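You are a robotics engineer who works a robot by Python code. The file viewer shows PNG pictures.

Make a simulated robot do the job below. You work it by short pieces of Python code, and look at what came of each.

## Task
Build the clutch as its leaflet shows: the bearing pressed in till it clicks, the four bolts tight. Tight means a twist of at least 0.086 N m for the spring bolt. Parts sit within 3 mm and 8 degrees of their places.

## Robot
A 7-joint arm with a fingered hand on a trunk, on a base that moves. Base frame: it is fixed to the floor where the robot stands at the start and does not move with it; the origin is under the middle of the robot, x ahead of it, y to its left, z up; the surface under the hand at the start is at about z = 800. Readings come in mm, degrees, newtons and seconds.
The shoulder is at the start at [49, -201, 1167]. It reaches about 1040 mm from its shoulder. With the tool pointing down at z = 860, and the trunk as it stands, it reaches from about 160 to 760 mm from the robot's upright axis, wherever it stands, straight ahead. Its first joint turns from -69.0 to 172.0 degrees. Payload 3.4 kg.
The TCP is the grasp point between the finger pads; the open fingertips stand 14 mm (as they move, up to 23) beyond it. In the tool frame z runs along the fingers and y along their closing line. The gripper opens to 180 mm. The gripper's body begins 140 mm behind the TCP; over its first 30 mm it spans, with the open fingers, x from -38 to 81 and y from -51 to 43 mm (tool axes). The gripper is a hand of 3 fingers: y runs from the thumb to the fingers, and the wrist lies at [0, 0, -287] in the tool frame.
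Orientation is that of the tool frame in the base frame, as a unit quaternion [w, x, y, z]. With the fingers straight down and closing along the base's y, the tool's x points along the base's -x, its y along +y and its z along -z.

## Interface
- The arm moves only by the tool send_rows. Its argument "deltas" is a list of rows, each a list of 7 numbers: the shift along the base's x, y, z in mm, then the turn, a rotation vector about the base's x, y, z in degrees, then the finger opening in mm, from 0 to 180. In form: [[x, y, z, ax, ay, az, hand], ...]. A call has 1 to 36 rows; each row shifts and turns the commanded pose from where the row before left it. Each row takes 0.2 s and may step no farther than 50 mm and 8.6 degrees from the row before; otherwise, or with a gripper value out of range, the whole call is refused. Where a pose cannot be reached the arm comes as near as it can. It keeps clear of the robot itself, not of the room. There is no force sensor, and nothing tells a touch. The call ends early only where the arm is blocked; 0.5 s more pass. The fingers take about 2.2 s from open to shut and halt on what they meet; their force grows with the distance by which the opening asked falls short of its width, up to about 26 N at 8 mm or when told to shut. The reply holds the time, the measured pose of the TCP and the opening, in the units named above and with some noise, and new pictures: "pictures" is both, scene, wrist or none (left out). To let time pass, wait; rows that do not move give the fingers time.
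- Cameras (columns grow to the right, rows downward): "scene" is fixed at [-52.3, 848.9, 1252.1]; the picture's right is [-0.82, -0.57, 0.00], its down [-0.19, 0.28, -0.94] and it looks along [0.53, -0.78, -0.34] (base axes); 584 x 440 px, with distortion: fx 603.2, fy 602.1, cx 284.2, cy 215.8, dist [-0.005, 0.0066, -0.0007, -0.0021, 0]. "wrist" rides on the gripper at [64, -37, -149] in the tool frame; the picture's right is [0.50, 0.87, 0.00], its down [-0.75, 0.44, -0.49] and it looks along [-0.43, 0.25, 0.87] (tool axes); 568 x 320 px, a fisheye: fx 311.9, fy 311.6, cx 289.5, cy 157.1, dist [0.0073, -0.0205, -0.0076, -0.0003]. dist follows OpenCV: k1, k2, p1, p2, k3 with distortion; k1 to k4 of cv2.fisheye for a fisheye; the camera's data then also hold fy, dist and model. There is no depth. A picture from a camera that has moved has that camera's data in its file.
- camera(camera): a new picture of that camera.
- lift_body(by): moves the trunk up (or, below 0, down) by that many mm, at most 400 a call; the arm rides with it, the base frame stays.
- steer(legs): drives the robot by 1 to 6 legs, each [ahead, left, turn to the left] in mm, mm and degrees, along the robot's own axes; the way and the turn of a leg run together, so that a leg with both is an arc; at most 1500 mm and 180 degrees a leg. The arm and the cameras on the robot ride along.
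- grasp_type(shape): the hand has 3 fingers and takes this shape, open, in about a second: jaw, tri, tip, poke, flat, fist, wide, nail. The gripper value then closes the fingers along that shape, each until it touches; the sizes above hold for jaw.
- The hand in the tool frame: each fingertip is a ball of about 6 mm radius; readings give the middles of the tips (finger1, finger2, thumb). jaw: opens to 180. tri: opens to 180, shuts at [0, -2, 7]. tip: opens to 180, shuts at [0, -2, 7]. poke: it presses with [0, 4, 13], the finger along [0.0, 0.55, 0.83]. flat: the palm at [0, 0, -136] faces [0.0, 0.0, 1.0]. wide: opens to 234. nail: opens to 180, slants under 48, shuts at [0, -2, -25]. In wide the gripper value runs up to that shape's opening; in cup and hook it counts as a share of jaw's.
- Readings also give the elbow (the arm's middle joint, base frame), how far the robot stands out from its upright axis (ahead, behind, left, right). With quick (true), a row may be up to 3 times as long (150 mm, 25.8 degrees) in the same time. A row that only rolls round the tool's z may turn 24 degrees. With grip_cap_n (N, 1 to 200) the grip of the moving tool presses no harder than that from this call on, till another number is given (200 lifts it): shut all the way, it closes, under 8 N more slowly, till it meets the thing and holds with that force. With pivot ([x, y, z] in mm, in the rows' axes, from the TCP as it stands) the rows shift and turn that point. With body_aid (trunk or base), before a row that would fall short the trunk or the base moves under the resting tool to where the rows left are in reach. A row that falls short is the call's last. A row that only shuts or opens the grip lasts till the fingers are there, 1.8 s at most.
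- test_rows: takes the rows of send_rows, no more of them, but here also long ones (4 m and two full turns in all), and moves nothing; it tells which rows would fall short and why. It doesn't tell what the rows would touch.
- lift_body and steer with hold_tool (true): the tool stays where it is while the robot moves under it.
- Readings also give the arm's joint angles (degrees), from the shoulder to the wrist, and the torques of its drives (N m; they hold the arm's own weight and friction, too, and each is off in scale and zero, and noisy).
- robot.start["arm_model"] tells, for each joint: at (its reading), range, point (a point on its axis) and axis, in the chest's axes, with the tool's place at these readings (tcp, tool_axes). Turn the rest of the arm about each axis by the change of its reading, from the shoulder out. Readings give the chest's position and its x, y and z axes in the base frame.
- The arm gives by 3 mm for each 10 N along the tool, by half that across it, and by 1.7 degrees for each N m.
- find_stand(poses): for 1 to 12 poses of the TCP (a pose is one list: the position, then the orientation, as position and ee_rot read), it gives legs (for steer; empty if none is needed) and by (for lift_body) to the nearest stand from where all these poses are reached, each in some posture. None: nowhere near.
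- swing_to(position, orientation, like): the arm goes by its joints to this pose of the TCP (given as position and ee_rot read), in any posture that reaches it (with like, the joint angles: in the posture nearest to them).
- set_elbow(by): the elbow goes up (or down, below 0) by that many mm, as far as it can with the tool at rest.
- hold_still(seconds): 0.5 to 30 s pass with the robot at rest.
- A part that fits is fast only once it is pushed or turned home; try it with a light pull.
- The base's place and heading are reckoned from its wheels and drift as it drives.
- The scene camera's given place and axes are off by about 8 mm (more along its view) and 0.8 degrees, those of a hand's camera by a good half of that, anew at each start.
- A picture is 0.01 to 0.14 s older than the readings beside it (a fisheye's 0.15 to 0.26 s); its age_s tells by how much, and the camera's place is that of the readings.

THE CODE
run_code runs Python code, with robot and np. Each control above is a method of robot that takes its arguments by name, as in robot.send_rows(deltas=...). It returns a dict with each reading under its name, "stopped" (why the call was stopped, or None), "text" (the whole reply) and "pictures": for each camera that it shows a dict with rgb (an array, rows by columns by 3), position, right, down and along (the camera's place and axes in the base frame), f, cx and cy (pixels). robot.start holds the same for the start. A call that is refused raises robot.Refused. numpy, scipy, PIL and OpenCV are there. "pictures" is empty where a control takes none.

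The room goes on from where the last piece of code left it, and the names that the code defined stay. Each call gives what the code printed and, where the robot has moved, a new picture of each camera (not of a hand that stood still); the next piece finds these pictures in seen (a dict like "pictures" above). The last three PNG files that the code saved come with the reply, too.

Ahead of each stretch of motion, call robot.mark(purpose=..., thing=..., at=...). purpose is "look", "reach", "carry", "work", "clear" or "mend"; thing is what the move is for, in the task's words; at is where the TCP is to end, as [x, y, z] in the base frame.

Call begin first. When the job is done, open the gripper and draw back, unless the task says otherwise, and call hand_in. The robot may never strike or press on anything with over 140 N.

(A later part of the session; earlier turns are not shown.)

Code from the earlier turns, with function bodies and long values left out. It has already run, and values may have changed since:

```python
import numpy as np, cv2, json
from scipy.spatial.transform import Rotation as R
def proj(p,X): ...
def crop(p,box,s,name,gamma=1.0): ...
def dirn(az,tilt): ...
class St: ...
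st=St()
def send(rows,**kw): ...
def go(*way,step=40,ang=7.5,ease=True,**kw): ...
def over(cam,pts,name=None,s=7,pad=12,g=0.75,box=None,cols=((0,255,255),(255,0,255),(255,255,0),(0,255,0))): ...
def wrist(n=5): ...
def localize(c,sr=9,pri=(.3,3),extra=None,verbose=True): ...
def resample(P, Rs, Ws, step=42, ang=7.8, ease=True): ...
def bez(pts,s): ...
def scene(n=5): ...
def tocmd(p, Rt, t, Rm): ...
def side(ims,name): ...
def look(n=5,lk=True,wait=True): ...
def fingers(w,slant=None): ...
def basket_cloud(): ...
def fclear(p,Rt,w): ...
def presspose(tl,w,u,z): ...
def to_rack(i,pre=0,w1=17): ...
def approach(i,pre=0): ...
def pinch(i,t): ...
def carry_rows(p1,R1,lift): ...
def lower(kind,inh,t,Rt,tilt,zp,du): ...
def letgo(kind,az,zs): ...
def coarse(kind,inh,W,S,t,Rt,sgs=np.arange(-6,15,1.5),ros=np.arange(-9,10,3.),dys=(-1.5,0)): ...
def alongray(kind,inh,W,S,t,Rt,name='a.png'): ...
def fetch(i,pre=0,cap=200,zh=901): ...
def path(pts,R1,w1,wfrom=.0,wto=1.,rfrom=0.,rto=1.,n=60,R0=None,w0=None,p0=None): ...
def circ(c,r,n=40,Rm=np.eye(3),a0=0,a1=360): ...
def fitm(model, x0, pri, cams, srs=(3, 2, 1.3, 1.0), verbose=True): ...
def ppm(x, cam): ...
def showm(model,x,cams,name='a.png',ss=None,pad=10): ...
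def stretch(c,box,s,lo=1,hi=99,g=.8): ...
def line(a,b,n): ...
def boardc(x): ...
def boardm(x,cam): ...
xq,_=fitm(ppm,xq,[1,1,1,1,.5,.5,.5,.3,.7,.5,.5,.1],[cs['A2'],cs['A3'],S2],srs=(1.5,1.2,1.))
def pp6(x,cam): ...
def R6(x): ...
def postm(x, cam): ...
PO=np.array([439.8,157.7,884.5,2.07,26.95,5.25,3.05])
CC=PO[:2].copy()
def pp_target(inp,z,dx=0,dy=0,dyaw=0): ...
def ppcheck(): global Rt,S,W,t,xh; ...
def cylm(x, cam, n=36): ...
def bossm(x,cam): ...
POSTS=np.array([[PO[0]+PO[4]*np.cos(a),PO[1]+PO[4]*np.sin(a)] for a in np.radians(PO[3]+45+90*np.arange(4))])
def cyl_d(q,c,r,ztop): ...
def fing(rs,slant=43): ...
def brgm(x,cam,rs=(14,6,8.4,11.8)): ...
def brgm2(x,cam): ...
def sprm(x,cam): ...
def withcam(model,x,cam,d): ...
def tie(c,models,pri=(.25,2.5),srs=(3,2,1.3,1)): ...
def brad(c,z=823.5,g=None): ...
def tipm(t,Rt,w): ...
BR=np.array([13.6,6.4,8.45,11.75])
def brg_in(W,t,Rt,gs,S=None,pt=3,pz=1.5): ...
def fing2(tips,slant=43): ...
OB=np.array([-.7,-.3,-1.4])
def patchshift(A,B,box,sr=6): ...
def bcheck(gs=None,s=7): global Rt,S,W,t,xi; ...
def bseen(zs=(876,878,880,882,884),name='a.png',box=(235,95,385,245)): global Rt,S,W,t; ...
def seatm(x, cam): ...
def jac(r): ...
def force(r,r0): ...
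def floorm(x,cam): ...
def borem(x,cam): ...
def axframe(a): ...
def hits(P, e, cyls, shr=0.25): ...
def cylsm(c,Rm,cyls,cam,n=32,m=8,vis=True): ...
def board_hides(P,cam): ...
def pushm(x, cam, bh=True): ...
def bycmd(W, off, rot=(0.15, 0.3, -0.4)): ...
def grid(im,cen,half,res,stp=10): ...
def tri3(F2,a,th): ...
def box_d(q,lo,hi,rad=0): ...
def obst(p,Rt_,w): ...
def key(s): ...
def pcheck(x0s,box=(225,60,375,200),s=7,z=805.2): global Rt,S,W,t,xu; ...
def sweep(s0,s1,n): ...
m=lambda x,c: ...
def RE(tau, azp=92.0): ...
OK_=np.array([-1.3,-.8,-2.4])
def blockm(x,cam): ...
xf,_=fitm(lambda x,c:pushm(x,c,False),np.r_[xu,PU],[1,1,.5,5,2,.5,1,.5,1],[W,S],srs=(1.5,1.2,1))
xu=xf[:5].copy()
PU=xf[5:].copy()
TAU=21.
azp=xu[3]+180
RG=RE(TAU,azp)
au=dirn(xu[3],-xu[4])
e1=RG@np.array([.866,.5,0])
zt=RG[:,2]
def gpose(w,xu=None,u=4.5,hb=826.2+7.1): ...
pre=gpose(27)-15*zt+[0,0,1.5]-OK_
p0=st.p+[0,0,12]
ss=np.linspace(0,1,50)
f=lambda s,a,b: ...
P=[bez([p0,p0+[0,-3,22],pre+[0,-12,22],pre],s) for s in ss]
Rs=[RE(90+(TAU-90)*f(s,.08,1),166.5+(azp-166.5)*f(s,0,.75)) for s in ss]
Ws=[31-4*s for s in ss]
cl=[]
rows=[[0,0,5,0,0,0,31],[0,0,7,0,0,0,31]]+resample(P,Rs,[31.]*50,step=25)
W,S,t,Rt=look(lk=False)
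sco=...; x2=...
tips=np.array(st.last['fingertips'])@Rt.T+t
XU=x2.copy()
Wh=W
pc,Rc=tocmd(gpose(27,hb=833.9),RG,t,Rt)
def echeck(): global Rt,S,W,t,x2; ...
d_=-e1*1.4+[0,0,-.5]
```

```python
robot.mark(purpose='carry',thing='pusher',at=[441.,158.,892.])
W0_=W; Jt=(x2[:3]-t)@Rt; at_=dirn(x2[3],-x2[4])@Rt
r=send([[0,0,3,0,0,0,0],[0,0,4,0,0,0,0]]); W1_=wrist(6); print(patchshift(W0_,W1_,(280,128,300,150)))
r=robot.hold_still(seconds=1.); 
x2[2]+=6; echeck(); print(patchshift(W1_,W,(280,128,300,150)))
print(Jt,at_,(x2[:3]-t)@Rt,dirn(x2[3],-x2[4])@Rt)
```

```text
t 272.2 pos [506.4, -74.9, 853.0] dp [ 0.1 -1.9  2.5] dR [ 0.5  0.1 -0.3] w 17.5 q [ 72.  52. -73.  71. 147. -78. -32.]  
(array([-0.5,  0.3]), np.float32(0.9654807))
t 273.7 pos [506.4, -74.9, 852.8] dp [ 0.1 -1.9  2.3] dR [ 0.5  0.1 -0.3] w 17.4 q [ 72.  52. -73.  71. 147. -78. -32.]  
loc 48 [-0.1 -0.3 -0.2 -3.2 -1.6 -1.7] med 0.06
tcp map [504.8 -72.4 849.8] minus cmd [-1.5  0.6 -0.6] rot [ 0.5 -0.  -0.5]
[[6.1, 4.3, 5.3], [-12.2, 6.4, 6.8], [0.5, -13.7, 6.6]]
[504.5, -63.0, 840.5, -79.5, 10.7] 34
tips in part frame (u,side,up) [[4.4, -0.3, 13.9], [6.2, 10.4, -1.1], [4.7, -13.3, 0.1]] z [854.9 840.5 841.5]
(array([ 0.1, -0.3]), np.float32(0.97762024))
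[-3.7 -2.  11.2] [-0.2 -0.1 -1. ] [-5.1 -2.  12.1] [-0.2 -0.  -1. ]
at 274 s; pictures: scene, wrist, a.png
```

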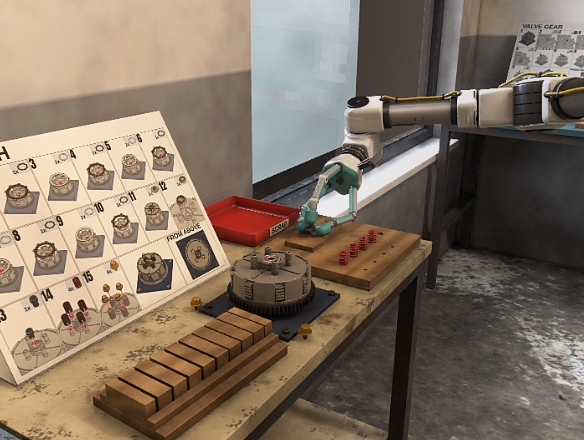

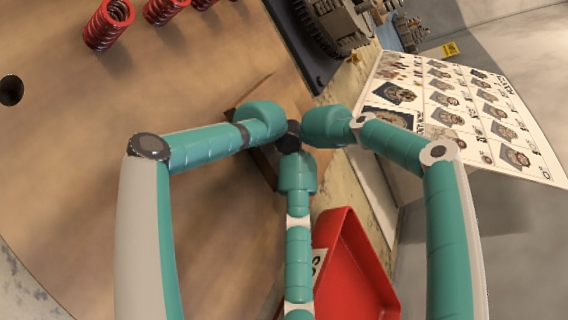

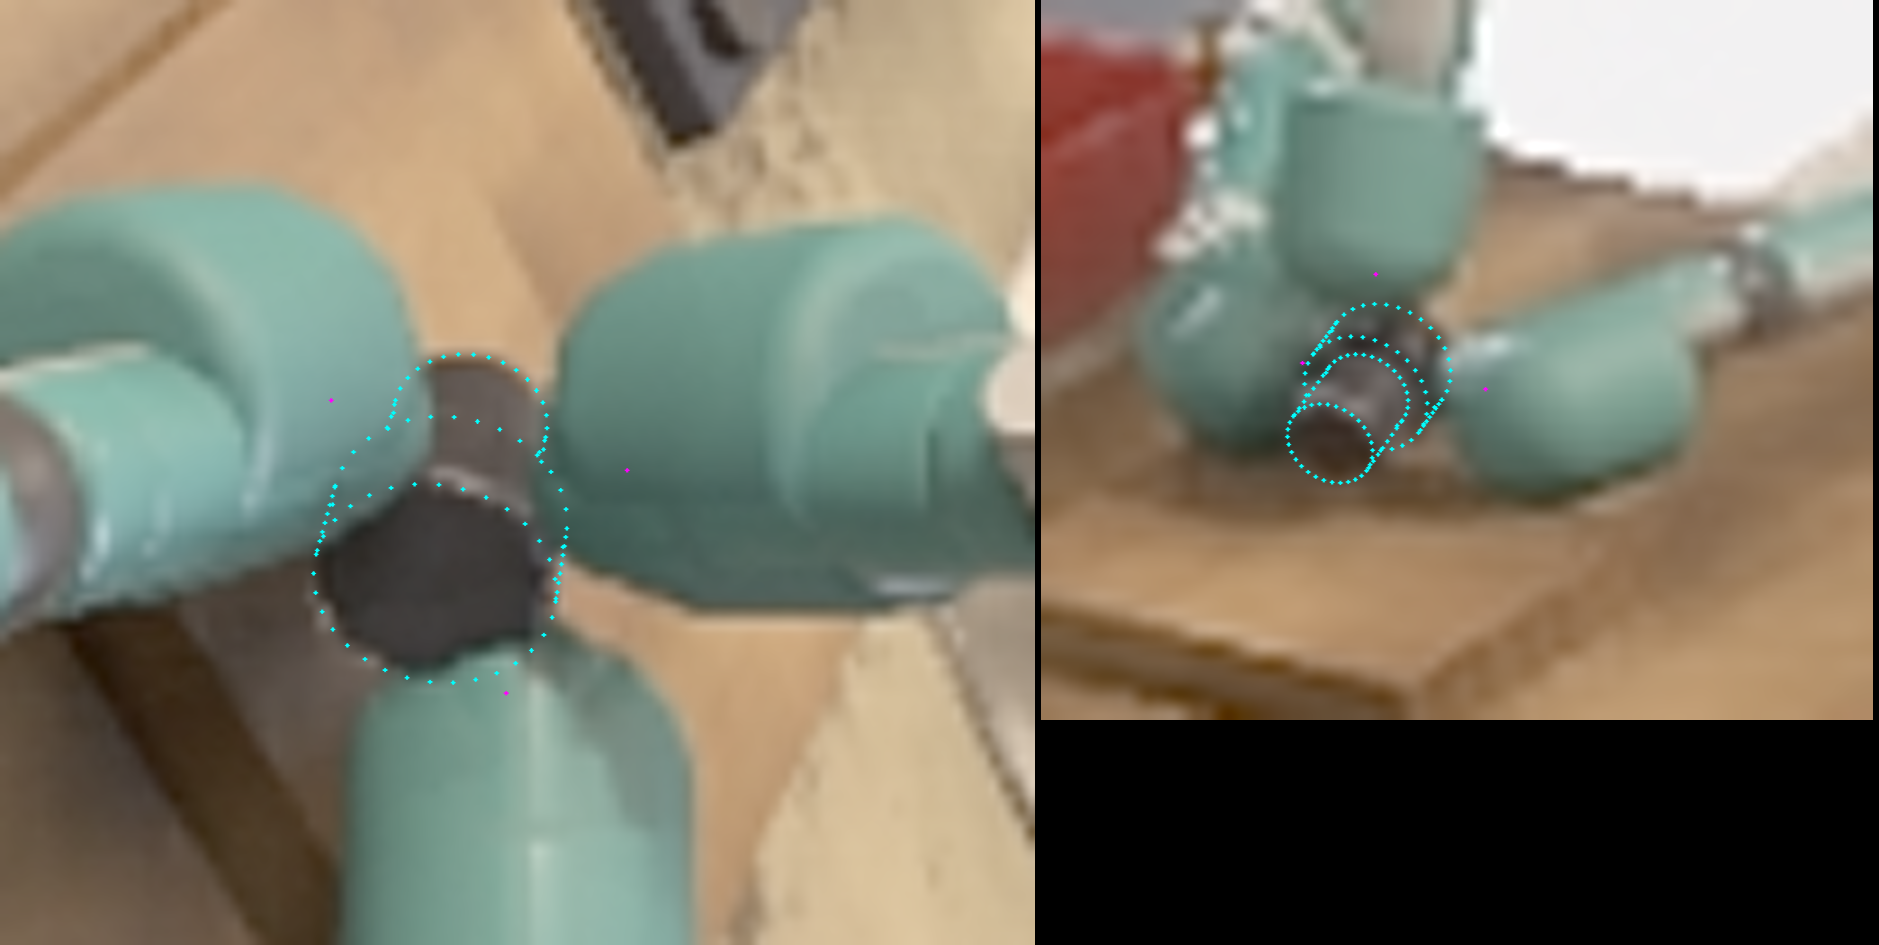

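```python
W2_=W
r=robot.hold_still(seconds=1.5); print(r['fingertips']); W=wrist(8); print(patchshift(W2_,W,(280,128,300,150)),patchshift(W2_,W,(286,116,302,138)))
side([crop(c,(268,108,318,162),11,None,.5) for c in(W0_,W2_,W)],'a.png')
```

```text
[[5.6, 4.2, 3.8], [-12.5, 6.8, 5.7], [0.5, -13.7, 6.6]]
(array([-0.2,  0.2]), np.float32(0.98715246)) (array([-0.,  0.]), np.float32(0.9951734))
at 275 s; pictures: scene, wrist, a.png
```

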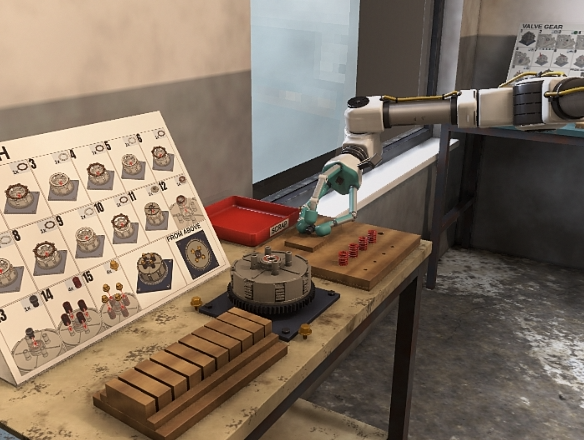

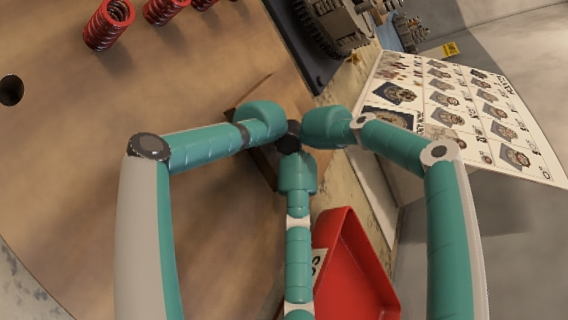

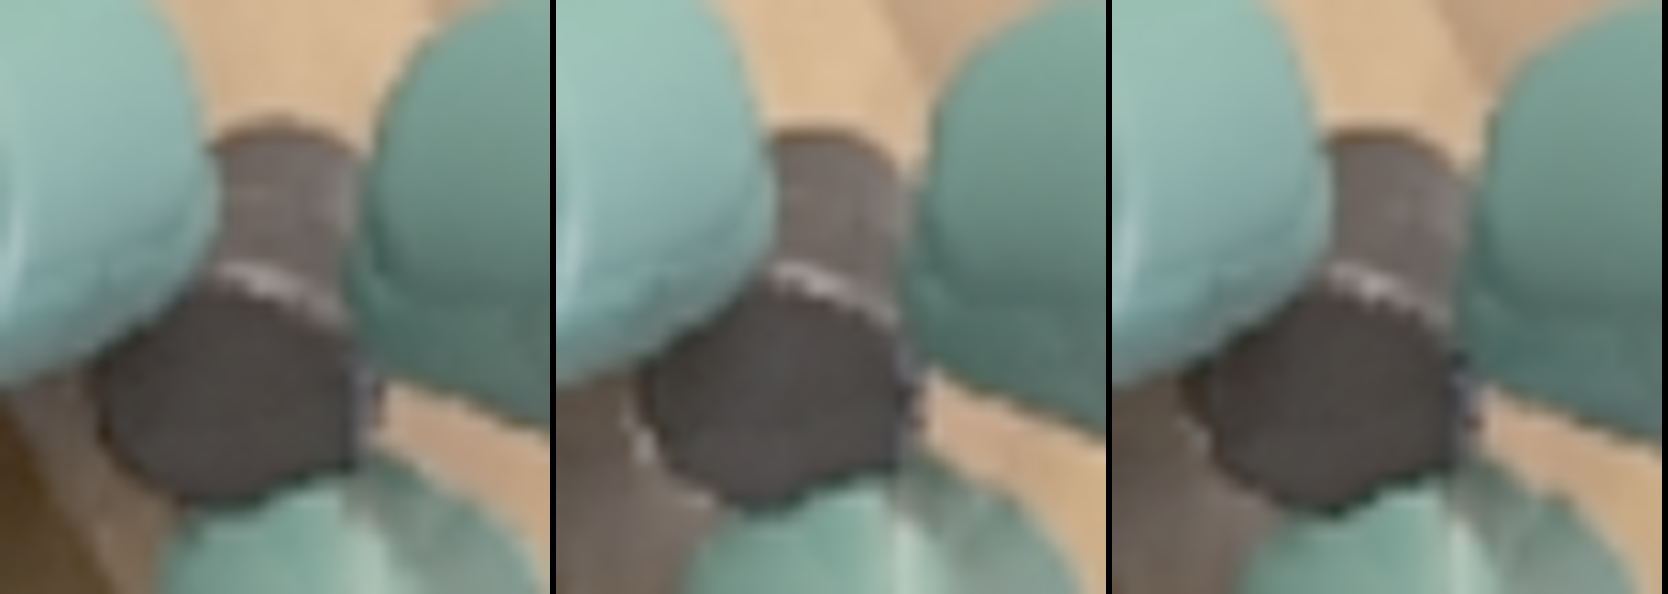

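```python
Jt=np.array([-4.8,-2.2,11.5]); at_=np.array([-.185,-.06,-.98]); at_/=np.linalg.norm(at_)
def upright(at_,azF):
    # tool orientation that stands the held part upright, finger 1 toward azF
    f1=np.array([.866,.5,0]); f1=f1-at_*(f1@at_); f1/=np.linalg.norm(f1); Ft=np.c_[f1,np.cross(at_,f1),at_]; return R.from_euler('z',azF,degrees=True).as_matrix()@Ft.T
BC=np.array([440.25,158.45,876.5]); Ri=upright(at_,92); pc=BC+[0,0,19]-Ri@Jt-OB; print(pc,Ri[:,2])
from scipy.spatial.transform import Slerp
sl=Slerp([0,1],R.from_matrix([st.R,Ri])); ss=np.linspace(0,1,60); p0=st.p.copy()
P=[bez([p0,p0+[0,0,70],[470,60,965],pc+[0,0,35],pc],s) for s in ss]; Rs=[sl(f(s,.05,.9)).as_matrix() for s in ss]
cl=[]
for p,Rm in zip(P,Rs):
    q=np.vstack(fingers(16)+[np.array([Jt-at_*12])])@Rm.T+p+OB; cl.append(min(min(cyl_d(q,c,5.3,884.5).min() for c in POSTS),cyl_d(q,CC,61,865).min())-6)
print(np.round(cl[20::4],0))
rows=resample(P,Rs,[0.]*60,step=32); print(len(rows),robot.test_rows(deltas=rows)['text'][:30])
r=send(rows); print(r['fingertips'])
def pum(x,cam):
    a=R.from_rotvec(np.radians([x[3],x[4],0])).as_matrix(); return cylsm(x[:3],a,[(PU[0],0,PU[1]),(PU[2],-PU[3],0)],cam)
def icheck(box=(245,75,350,180)):
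    global W,S,t,Rt,xq,Jt,at_
    W,S,t,Rt=look(n=8,lk=False); a=Rt@at_; x0=np.r_[t+Rt@Jt,np.degrees([-a[1],a[0]])]
    xq,sco=max((fitm(pum,x0+[dx,dy,0,0,0],[1,1,1,3,3],[W,S],srs=(1.6,1.2,1),verbose=False) for dx,dy in((0,0),(.7,0),(-.7,0),(0,.7),(0,-.7))),key=lambda o:o[1])
    a=R.from_rotvec(np.radians([xq[3],xq[4],0])).as_matrix()[:,2]; print('rigid',np.round(x0,1).tolist(),'fit',np.round(xq,1).tolist(),round(sco),'stem end off bore',np.round(xq[:3]-a*PU[3]-BC,2).tolist())
    side([over(c,[pum(xq,c)[0][pum(xq,c)[2]>0],brgm(BC,c,BR)[0][:60]],s=s_,g=.6,box=b) for c,s_,b in((W,9,box),(S,18,(247,225,297,275)))],'a.png')
icheck()
```

```text
[439.7 166.1 907.2] [ 0.  -0.2 -1. ]
[97. 80. 64. 51. 45. 31. 21. 16. 15. 15.]
13 every row is in reach
fingerti
t 278.5 pos [439.3, 164.6, 909.9] dp [-0.4 -1.5  2.7] dR [ 0.4 -0.4 -0.4] w 19.2 q [ 110.    9. -101.  103.   99.  -89.   59.]  
[[5.4, 5.1, 5.4], [-11.2, 9.0, 6.6], [-0.2, -13.1, 5.5]]
t 279.0 pos [438.6, 163.8, 909.0] dp [-1.1 -2.3  1.8] dR [ 0.4 -0.4 -0.4] w 19.2 q [ 110.    9. -101.  102.   99.  -89.   59.]  
loc 36 [-0.2  0.1  0.  -2.5  2.1 -0.2] med 0.06
tcp map [439.4 165.4 906.3] minus cmd [-0.3 -0.7 -0.8] rot [ 0.3 -0.2 -0.2]
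rigid [440.7, 158.1, 896.0, 0.3, -0.2] fit [440.6, 158.8, 896.1, 0.7, 3.8] 22 stem end off bore [-0.43, 0.51, 7.82]
at 279 s; pictures: scene, wrist, a.png
```

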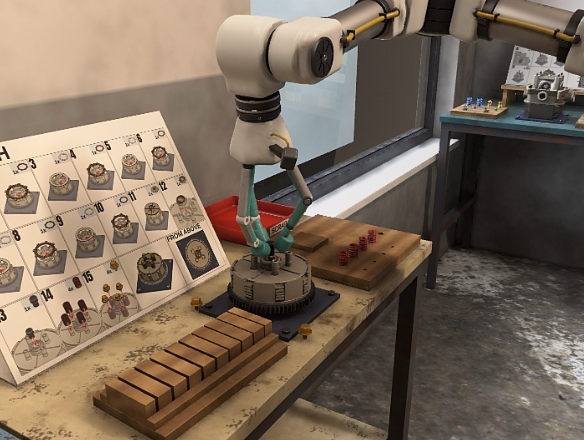

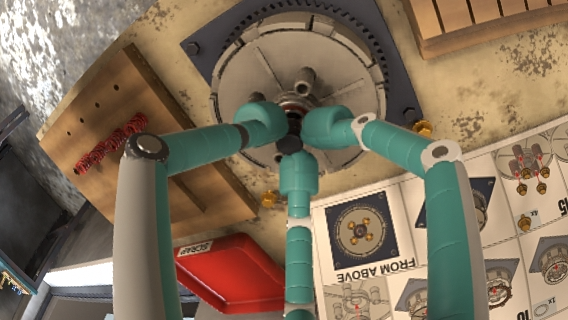

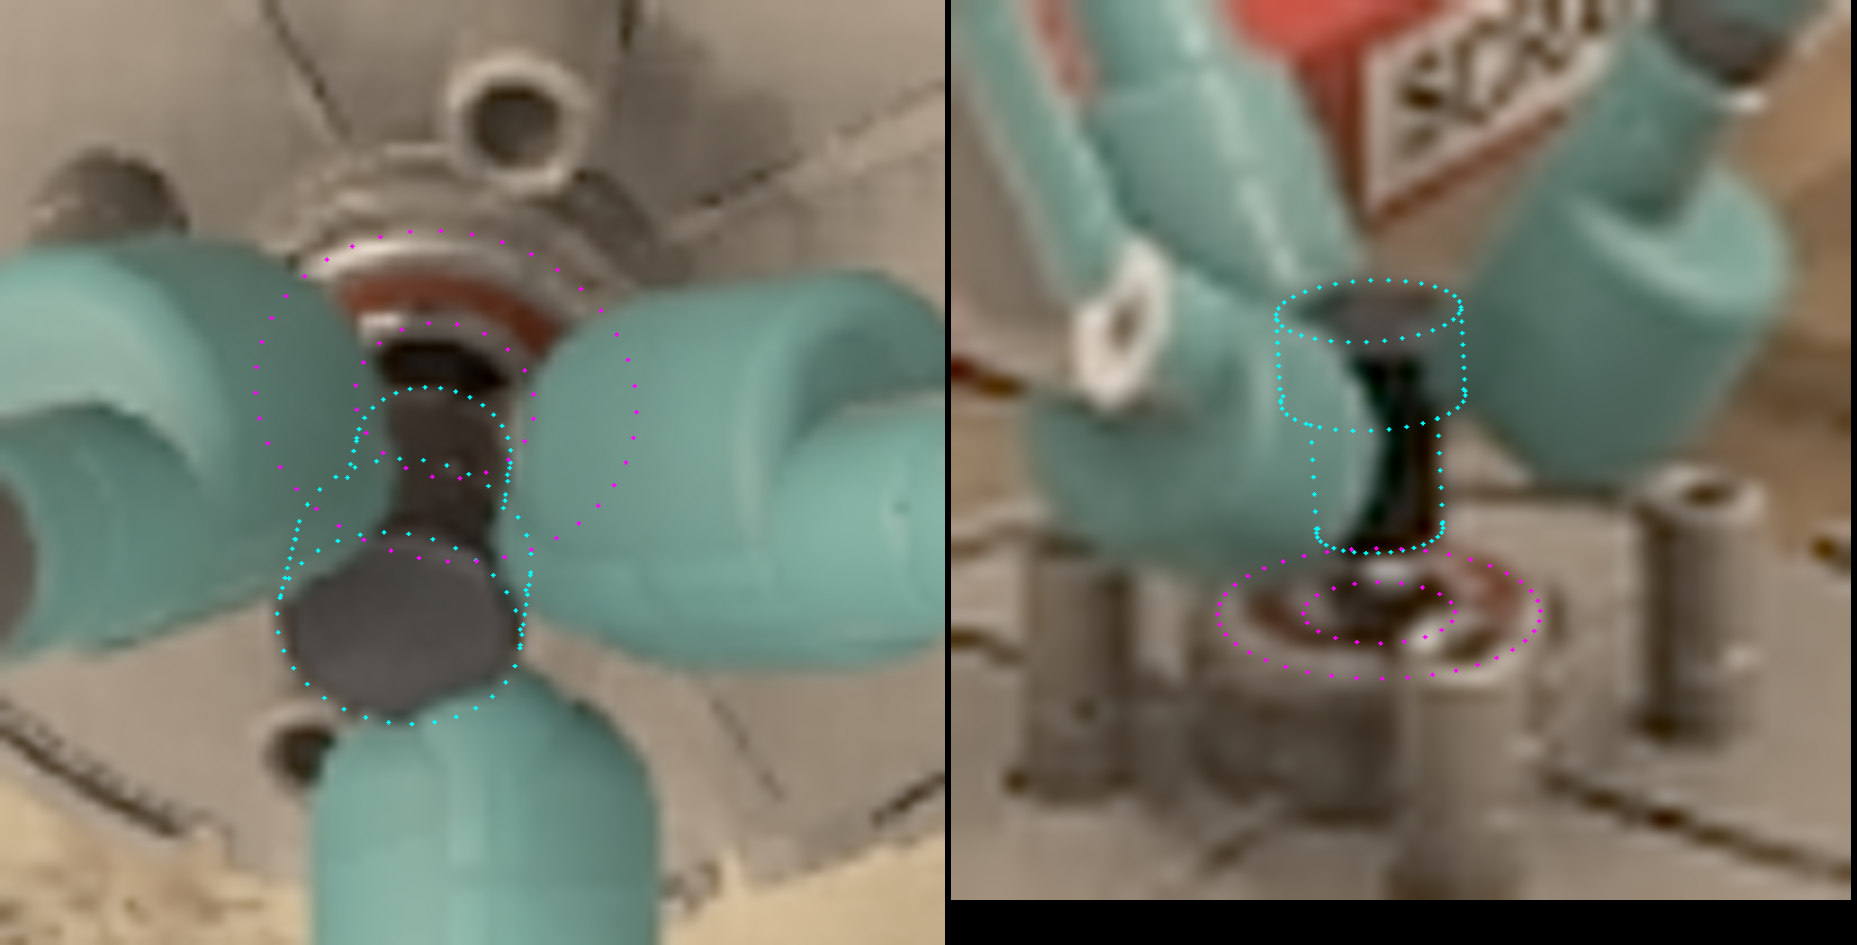

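```python
Jt=(xq[:3]-t)@Rt; at_=R.from_rotvec(np.radians([xq[3],xq[4],0])).as_matrix()[:,2]@Rt
r=send([[.5,-.4,-3,0,-.8,0,0],[.3,-.3,-3.3,0,-.7,0,0]]); icheck()
```

```text
t 279.8 pos [439.4, 163.4, 903.6] dp [-1.1 -2.   2.7] dR [ 0.3  0.1 -0.3] w 19.2 q [ 110.    9. -102.  104.   97.  -88.   60.]  
t 280.3 pos [439.4, 163.6, 903.9] dp [-1.1 -1.8  3. ] dR [ 0.2 -0.1 -0.3] w 19.2 q [ 110.    9. -102.  104.   97.  -88.   60.]  
loc 32 [-0.2  0.1  0.1 -2.7  1.3  0.1] med 0.06
tcp map [440.1 164.5 900.6] minus cmd [-0.4 -0.8 -0.2] rot [ 0.1  0.2 -0.2]
rigid [441.5, 157.9, 890.4, 0.5, 2.6] fit [441.3, 158.0, 890.1, 0.6, 4.0] 15 stem end off bore [0.25, -0.35, 1.88]
at 280 s; pictures: scene, wrist, a.png
```

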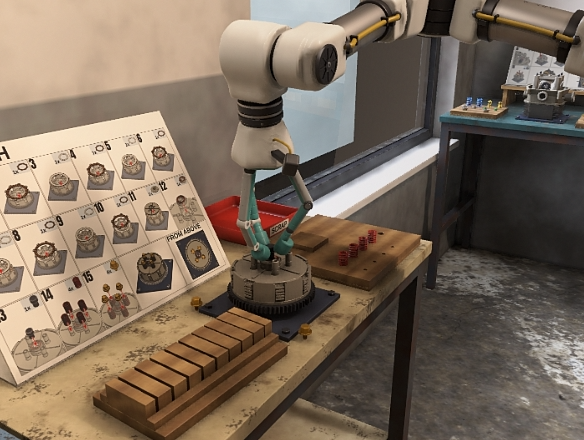

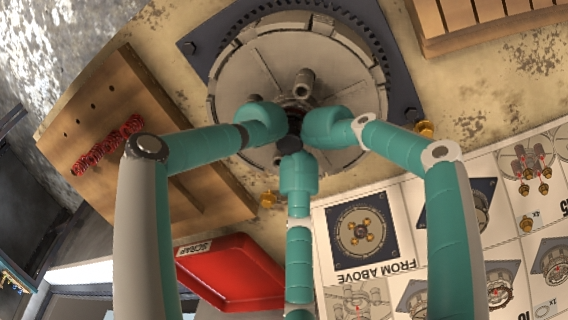

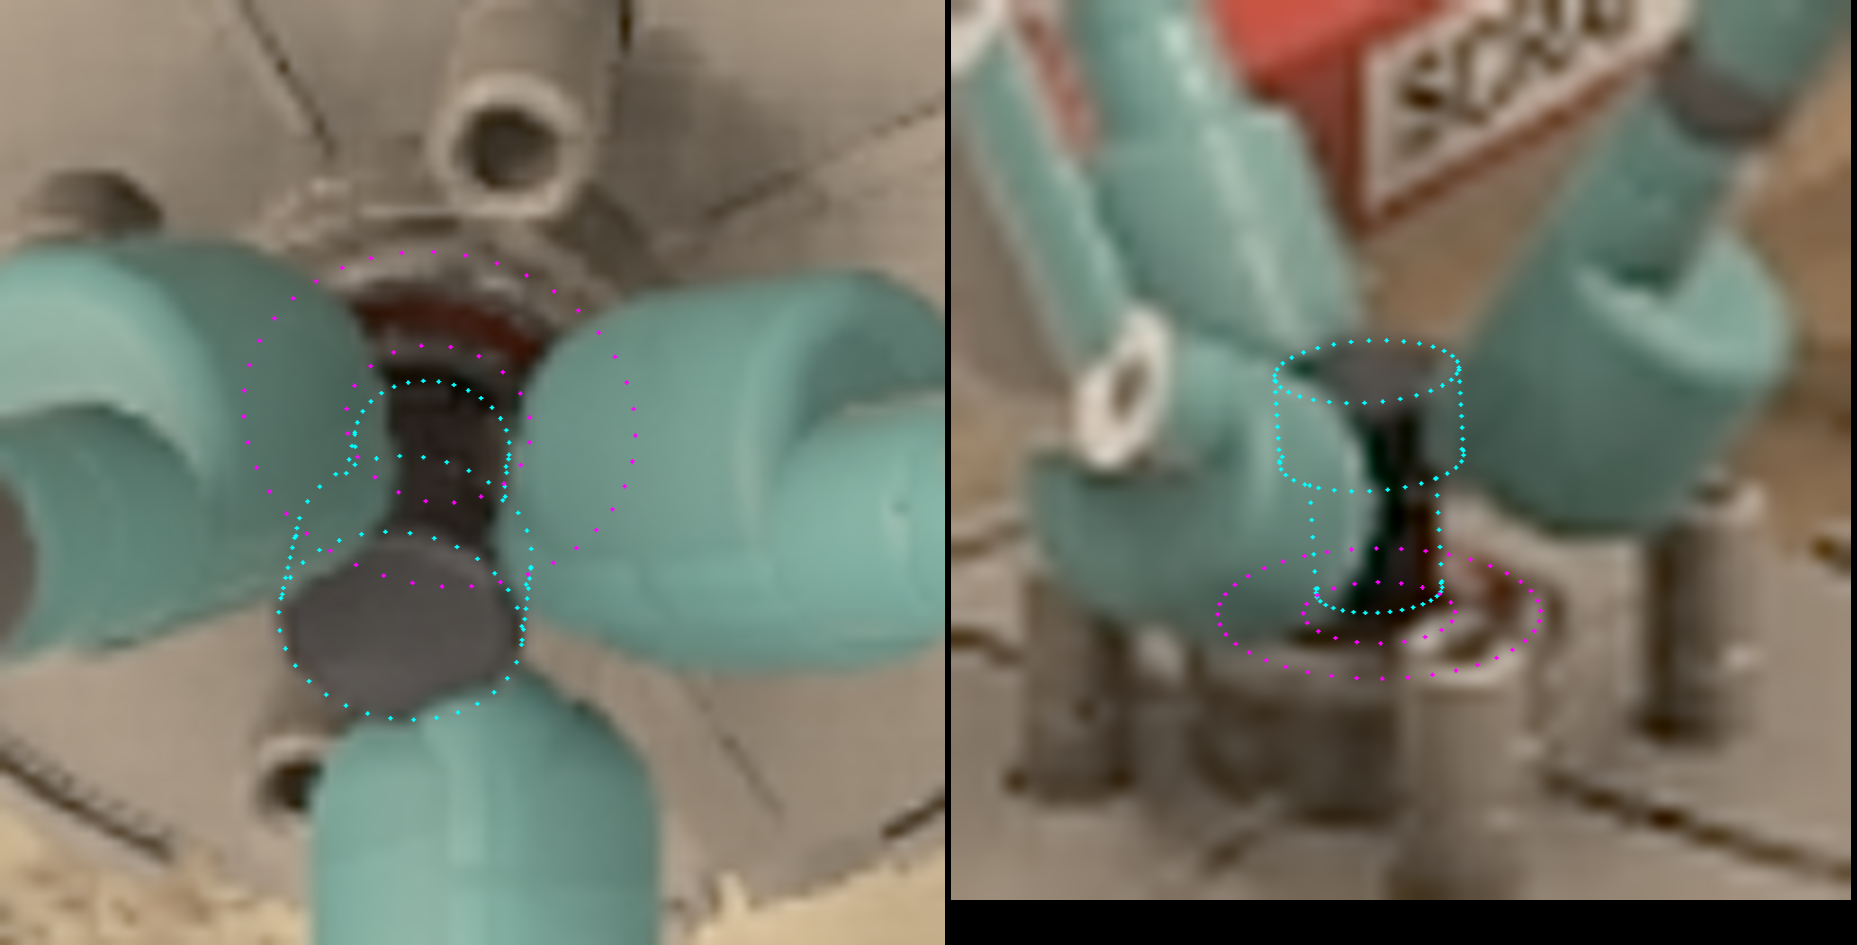

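```python
W0_=W; S0_=S; r0=st.last
r=send([[-.1,0,-2.5,0,0,0,0],[-.2,0,-2.7,0,0,0,0]]); icheck(); force(st.last,r0)
print('pusher in wrist',patchshift(W0_,W,(276,132,304,156)),'palm in scene',patchshift(S0_,S,(235,110,275,160),7))
```

```text
t 281.1 pos [439.5, 164.3, 898.6] dp [-0.7 -1.1  2.9] dR [ 0.2 -0.1 -0.3] w 18.0 q [ 109.    9. -102.  104.   97.  -88.   60.]  
t 281.6 pos [439.4, 164.4, 899.0] dp [-0.8 -1.   3.3] dR [ 0.4 -0.1 -0.2] w 17.2 q [ 109.    9. -102.  104.   97.  -88.   60.]  
loc 30 [-0.1  0.1  0.  -2.8  0.8 -0.7] med 0.06
tcp map [439.4 164.7 895.1] minus cmd [-0.8 -0.7 -0.5] rot [ 0.2  0.2 -0.2]
rigid [440.8, 158.1, 884.9, 0.6, 2.6] fit [440.3, 157.6, 884.5, 1.5, 0.8] 15 stem end off bore [-0.12, -0.53, -3.82]
force on the work [0.  0.3 0.4] d torque [-0.06, -0.06, 0.44, 0.16, -0.16, -0.03, -0.03]
pusher in wrist (array([-1.1, -1.2]), np.float32(0.94366354)) palm in scene (array([0.2, 4.1]), np.float32(0.99195397))
at 282 s; pictures: scene, wrist, a.png
```

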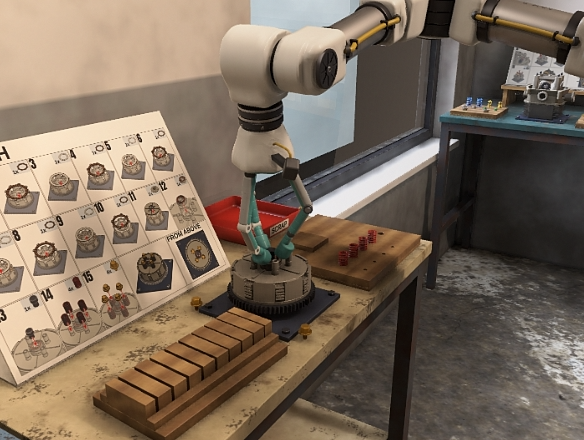

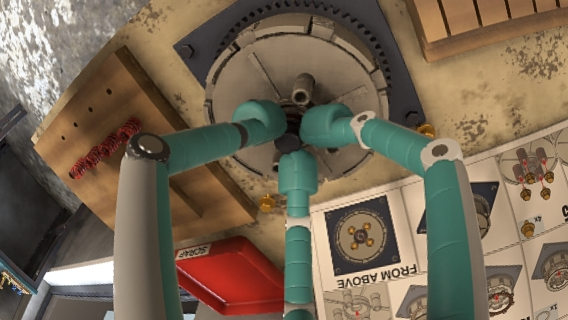

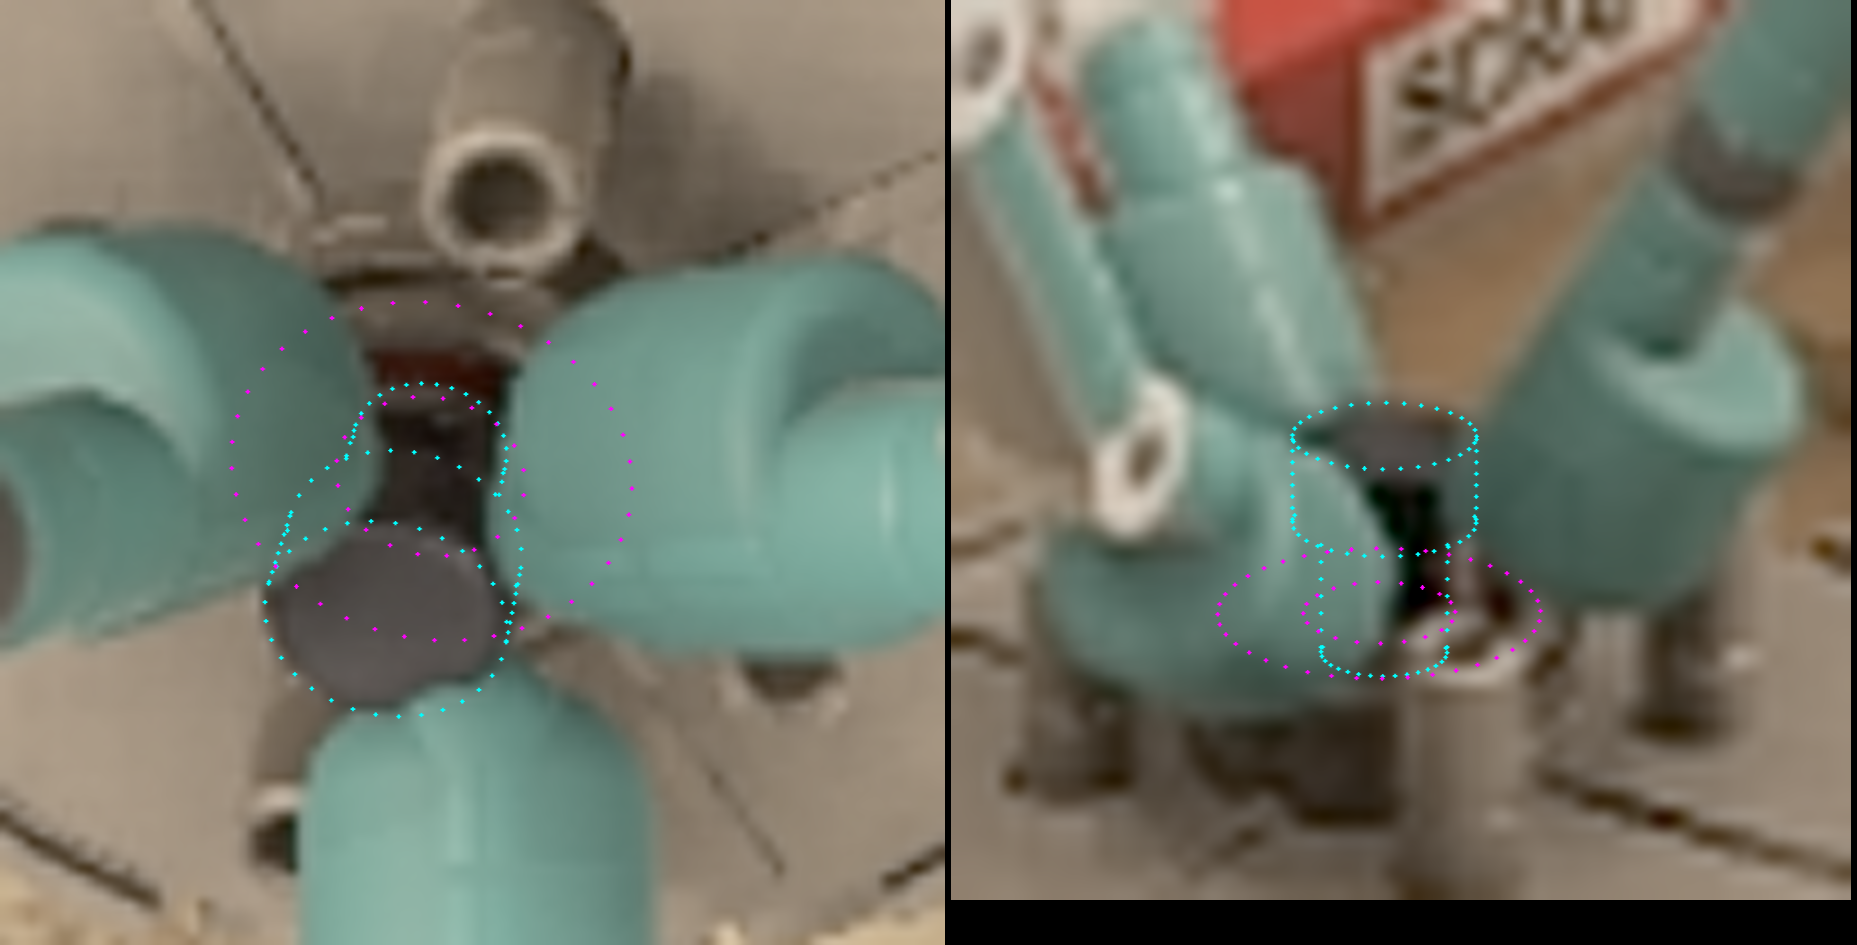

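```python
import inspect
print(Jt,at_,PU,BR,BC,CC,PO)
W=wrist(6); S=scene(6)
side([crop(W,(0,0,568,320),2,None,.7),crop(S,(200,170,360,330),4,None,.7)],'a.png')
```

```text
[-4.2 -1.9 11.3] [-0.2 -0.  -1. ] [ 7.7  7.8  5.3 11.8] [13.6  6.4  8.4 11.8] [440.2 158.4 876.5] [439.8 157.7] [439.8 157.7 884.5   2.1  26.9   5.2   3. ]
at 282 s; pictures: a.png
```

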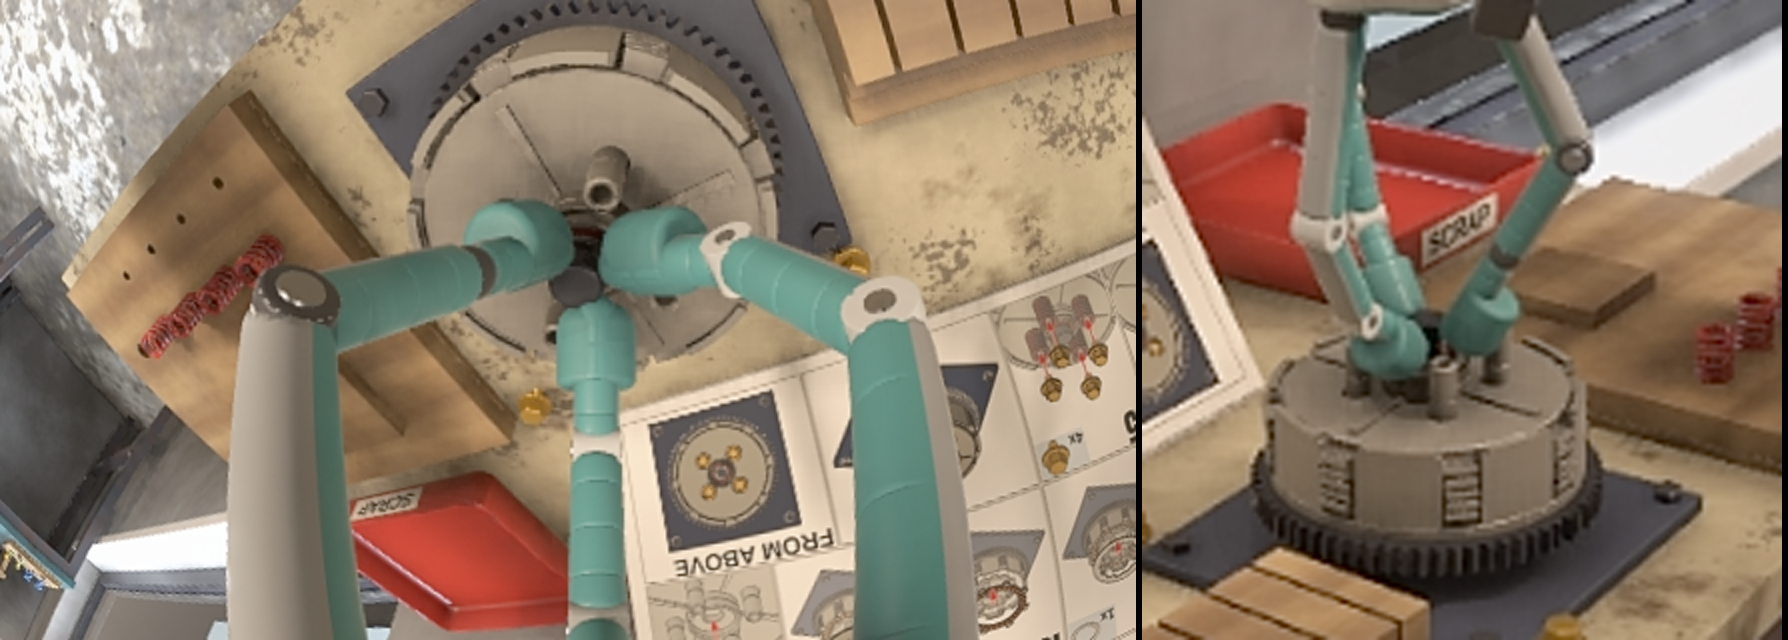

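```python
r0=st.last
robot.mark(purpose='carry',thing='pusher',at=(st.p+[0,0,-5.5]).tolist())
r=send([[0,0,-2.5,0,0,0,0],[0,0,-2,0,0,0,0],[0,0,-1,0,0,0,0]],pictures='none')
force(r,r0)
icheck()
```

```text
t 283.2 pos [437.7, 162.7, 893.5] dp [-2.5 -2.7  3.3] dR [ 0.4 -0.1 -0.2] w 18.9 q [ 110.    9. -103.  104.   97.  -87.   60.]  
force on the work [ 1.   0.3 -2.3] d torque [-0.64, -0.07, -0.87, -0.08, -0.1, 0.25, -0.02]
t 283.7 pos [437.7, 162.7, 893.4] dp [-2.5 -2.7  3.2] dR [ 0.3 -0.  -0.3] w 19.0 q [ 110.    9. -103.  104.   97.  -87.   60.]  
loc 28 [-0.1  0.2  0.1 -2.7  1.1  0.4] med 0.07
tcp map [439.2 164.  889.6] minus cmd [-1.1 -1.3 -0.6] rot [ 0.1  0.2 -0.2]
rigid [440.5, 157.4, 879.4, 0.6, 2.6] fit [440.7, 156.8, 878.7, 0.2, 2.3] 13 stem end off bore [-0.06, -1.58, -9.57]
at 284 s; pictures: scene, wrist, a.png
```

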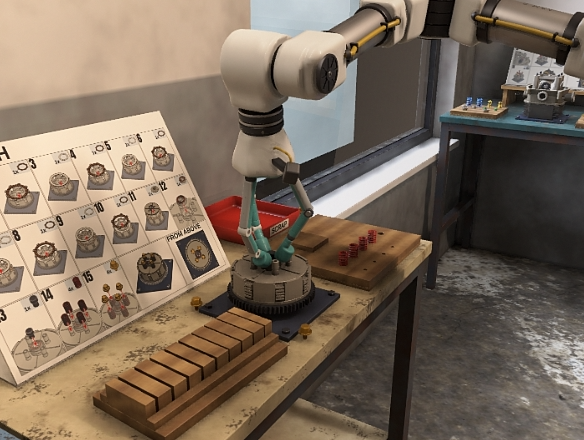

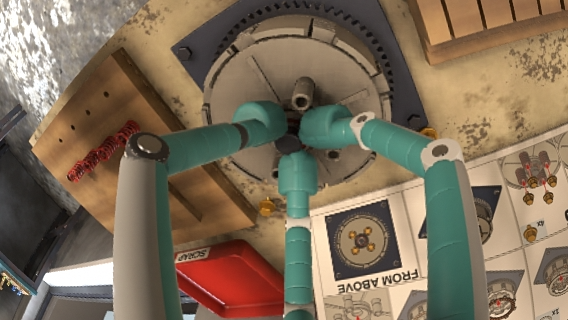

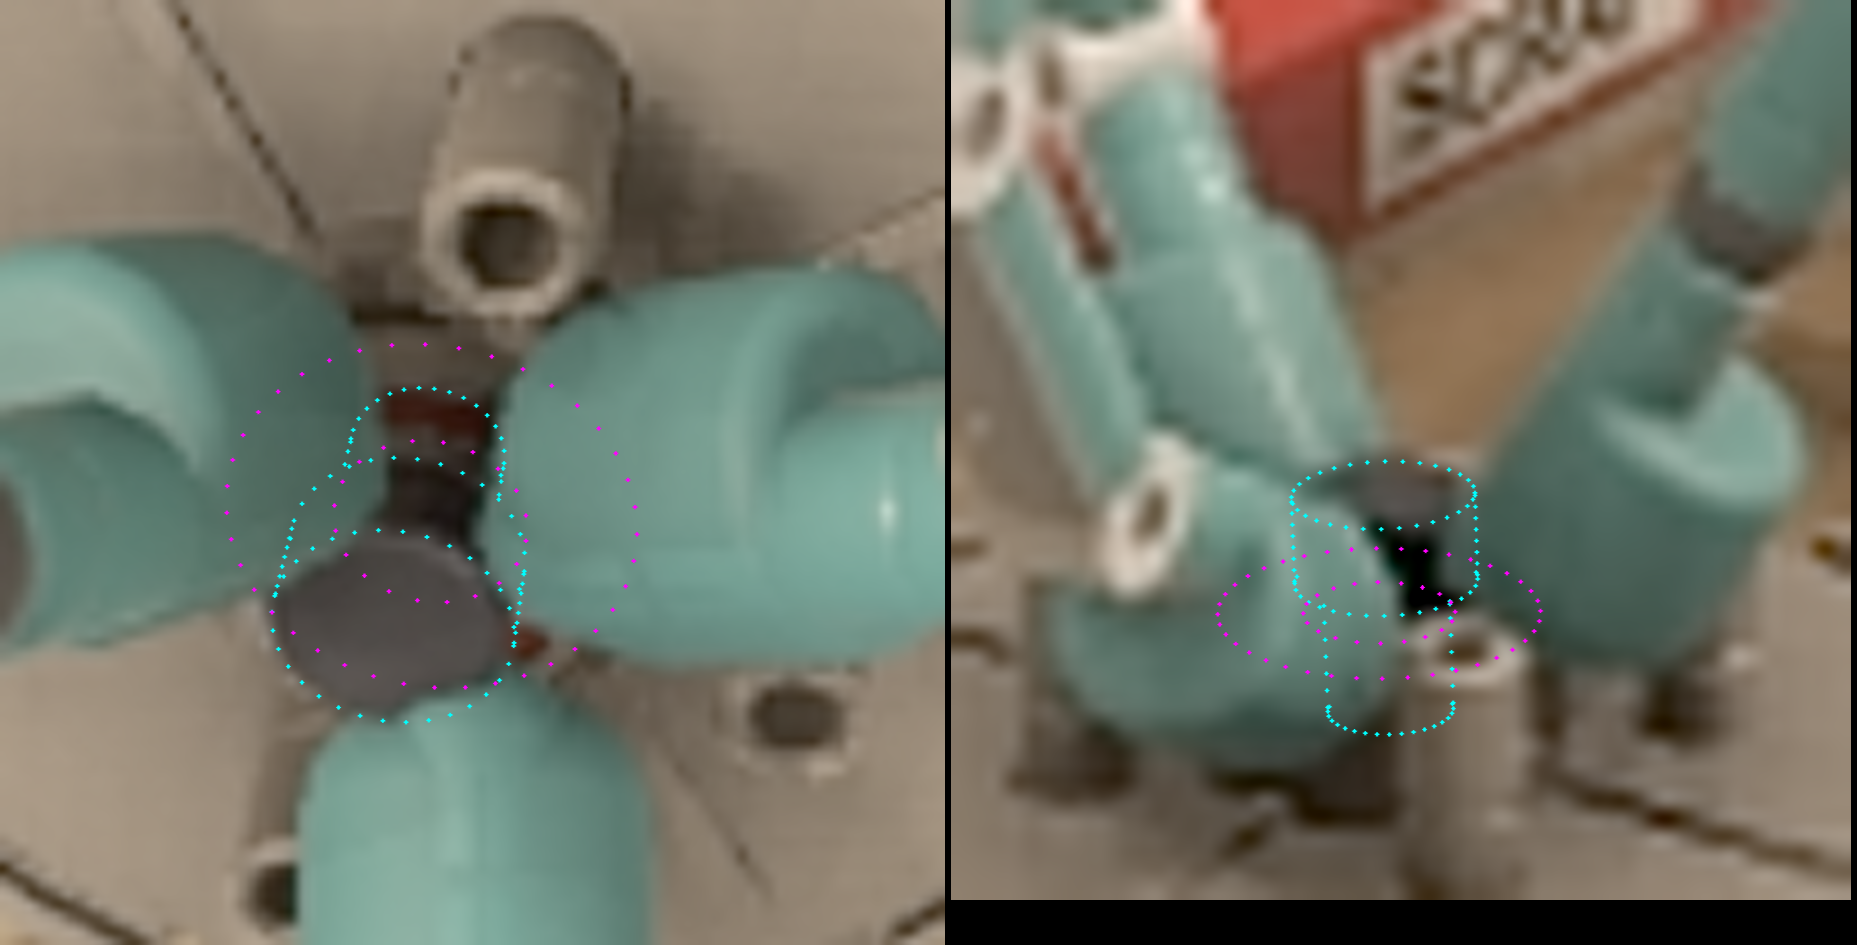

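```python
robot.mark(purpose='clear',thing='pusher',at=(st.p+[0,0,45]).tolist())
r=send([[0,0,0,0,0,0,24],[0,0,2,0,0,0,24],[0,0,6,0,0,0,24],[0,0,12,0,0,0,28],[0,0,17,0,0,0,32],[0,0,8,0,0,0,36]],pictures='none')
W,S,t,Rt=look(n=8,lk=False,wait=False)
xq,sco=max((fitm(pum,np.r_[BC+[0,0,dz],0,0],[1,1,2,3,3],[W,S],srs=(1.6,1.2,1),verbose=False) for dz in(0,1,2,3)),key=lambda o:o[1]); print(xq,sco)
side([over(c,[pum(xq,c)[0][pum(xq,c)[2]>0],brgm(BC,c,BR)[0][:60]],s=s_,g=.6,pad=25) for c,s_ in((W,9),(S,12))],'a.png')
```

```text
t 285.8 pos [441.0, 163.1, 937.4] dp [ 0.8 -2.3  2.2] dR [ 0.3  0.1 -0.2] w 36.1 q [ 113.   10. -100.  103.  101.  -90.   59.]  
loc 44 [-0.1  0.1  0.1 -1.9  1.7 -3. ] med 0.06
tcp map [440.7 164.2 930.8] minus cmd [ 0.5 -1.1 -4.3] rot [ 0.2  0.1 -0.1]
[440.  157.8 878.6   6.1  -0.6] 62.691167816284775
at 286 s; pictures: scene, wrist, a.png
```

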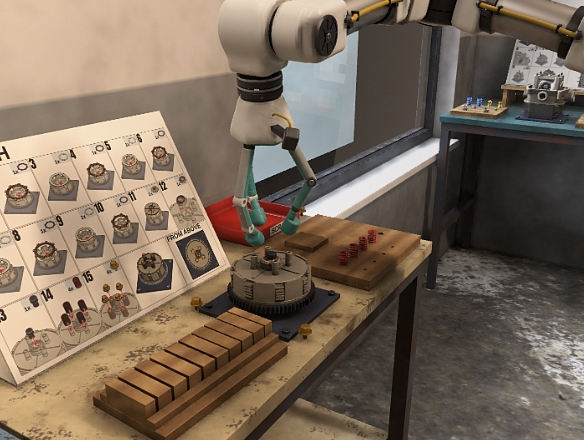

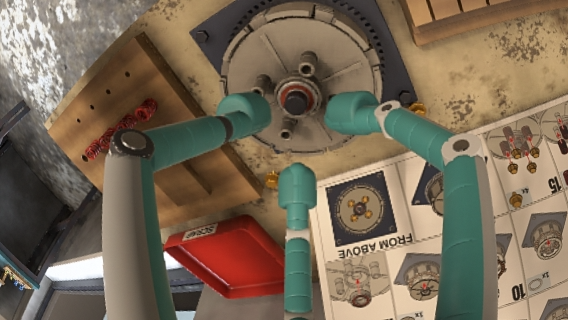

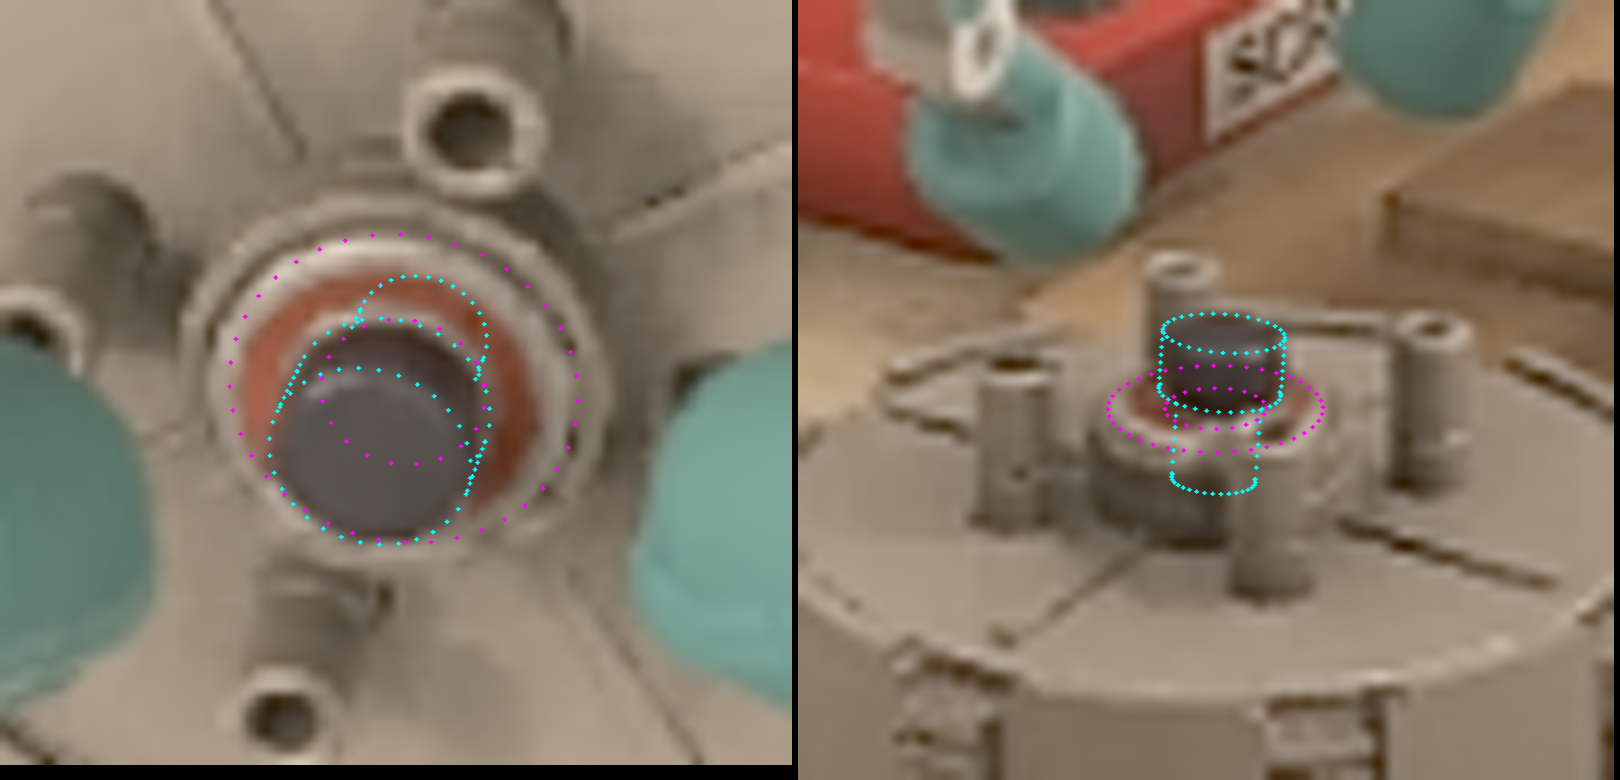

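```python
W=localize(wrist(16)); S=scene(24)
u=proj(W,BC[None])[0]; us=proj(S,BC[None])[0]
bw=(int(u[0])-38,int(u[1])-38,int(u[0])+38,int(u[1])+42); bs=(int(us[0])-26,int(us[1])-20,int(us[0])+26,int(us[1])+18)
side([crop(W,bw,11,None,.55),crop(S,bs,20,None,.55)],'a.png')
for dz in(0,1,2,3):
    print(np.round(fitm(pum,np.r_[BC+[0,0,dz],0,0],[1,1,2,3,3],[W,S],srs=(1.6,1.2,1),verbose=False)[0],2))
xb,sc=fitm(lambda x,c:brgm(x,c,BR),BC,[1,1,1],[W,S],srs=(1.6,1.2,1))
xp,sc=fitm(postm,PO,[1,1,1,1,.01,.01,.01],[W,S],srs=(1.6,1.2,1))
```

```text
loc 44 [-0.1  0.1  0.1 -1.9  1.7 -3. ] med 0.06
[439.9 158.9 878.7   0.8  -1.1]
[440.  158.8 878.7   0.8  -0.7]
[440.  158.8 878.7   0.9  -0.7]
[440.1 157.8 878.5   5.8  -0.5]
fit [439.78 157.66 877.55] score 77 of 149
fit [439.68 157.   884.99   1.67  26.95   5.25   3.05] score 132 of 222
at 286 s; pictures: a.png
```

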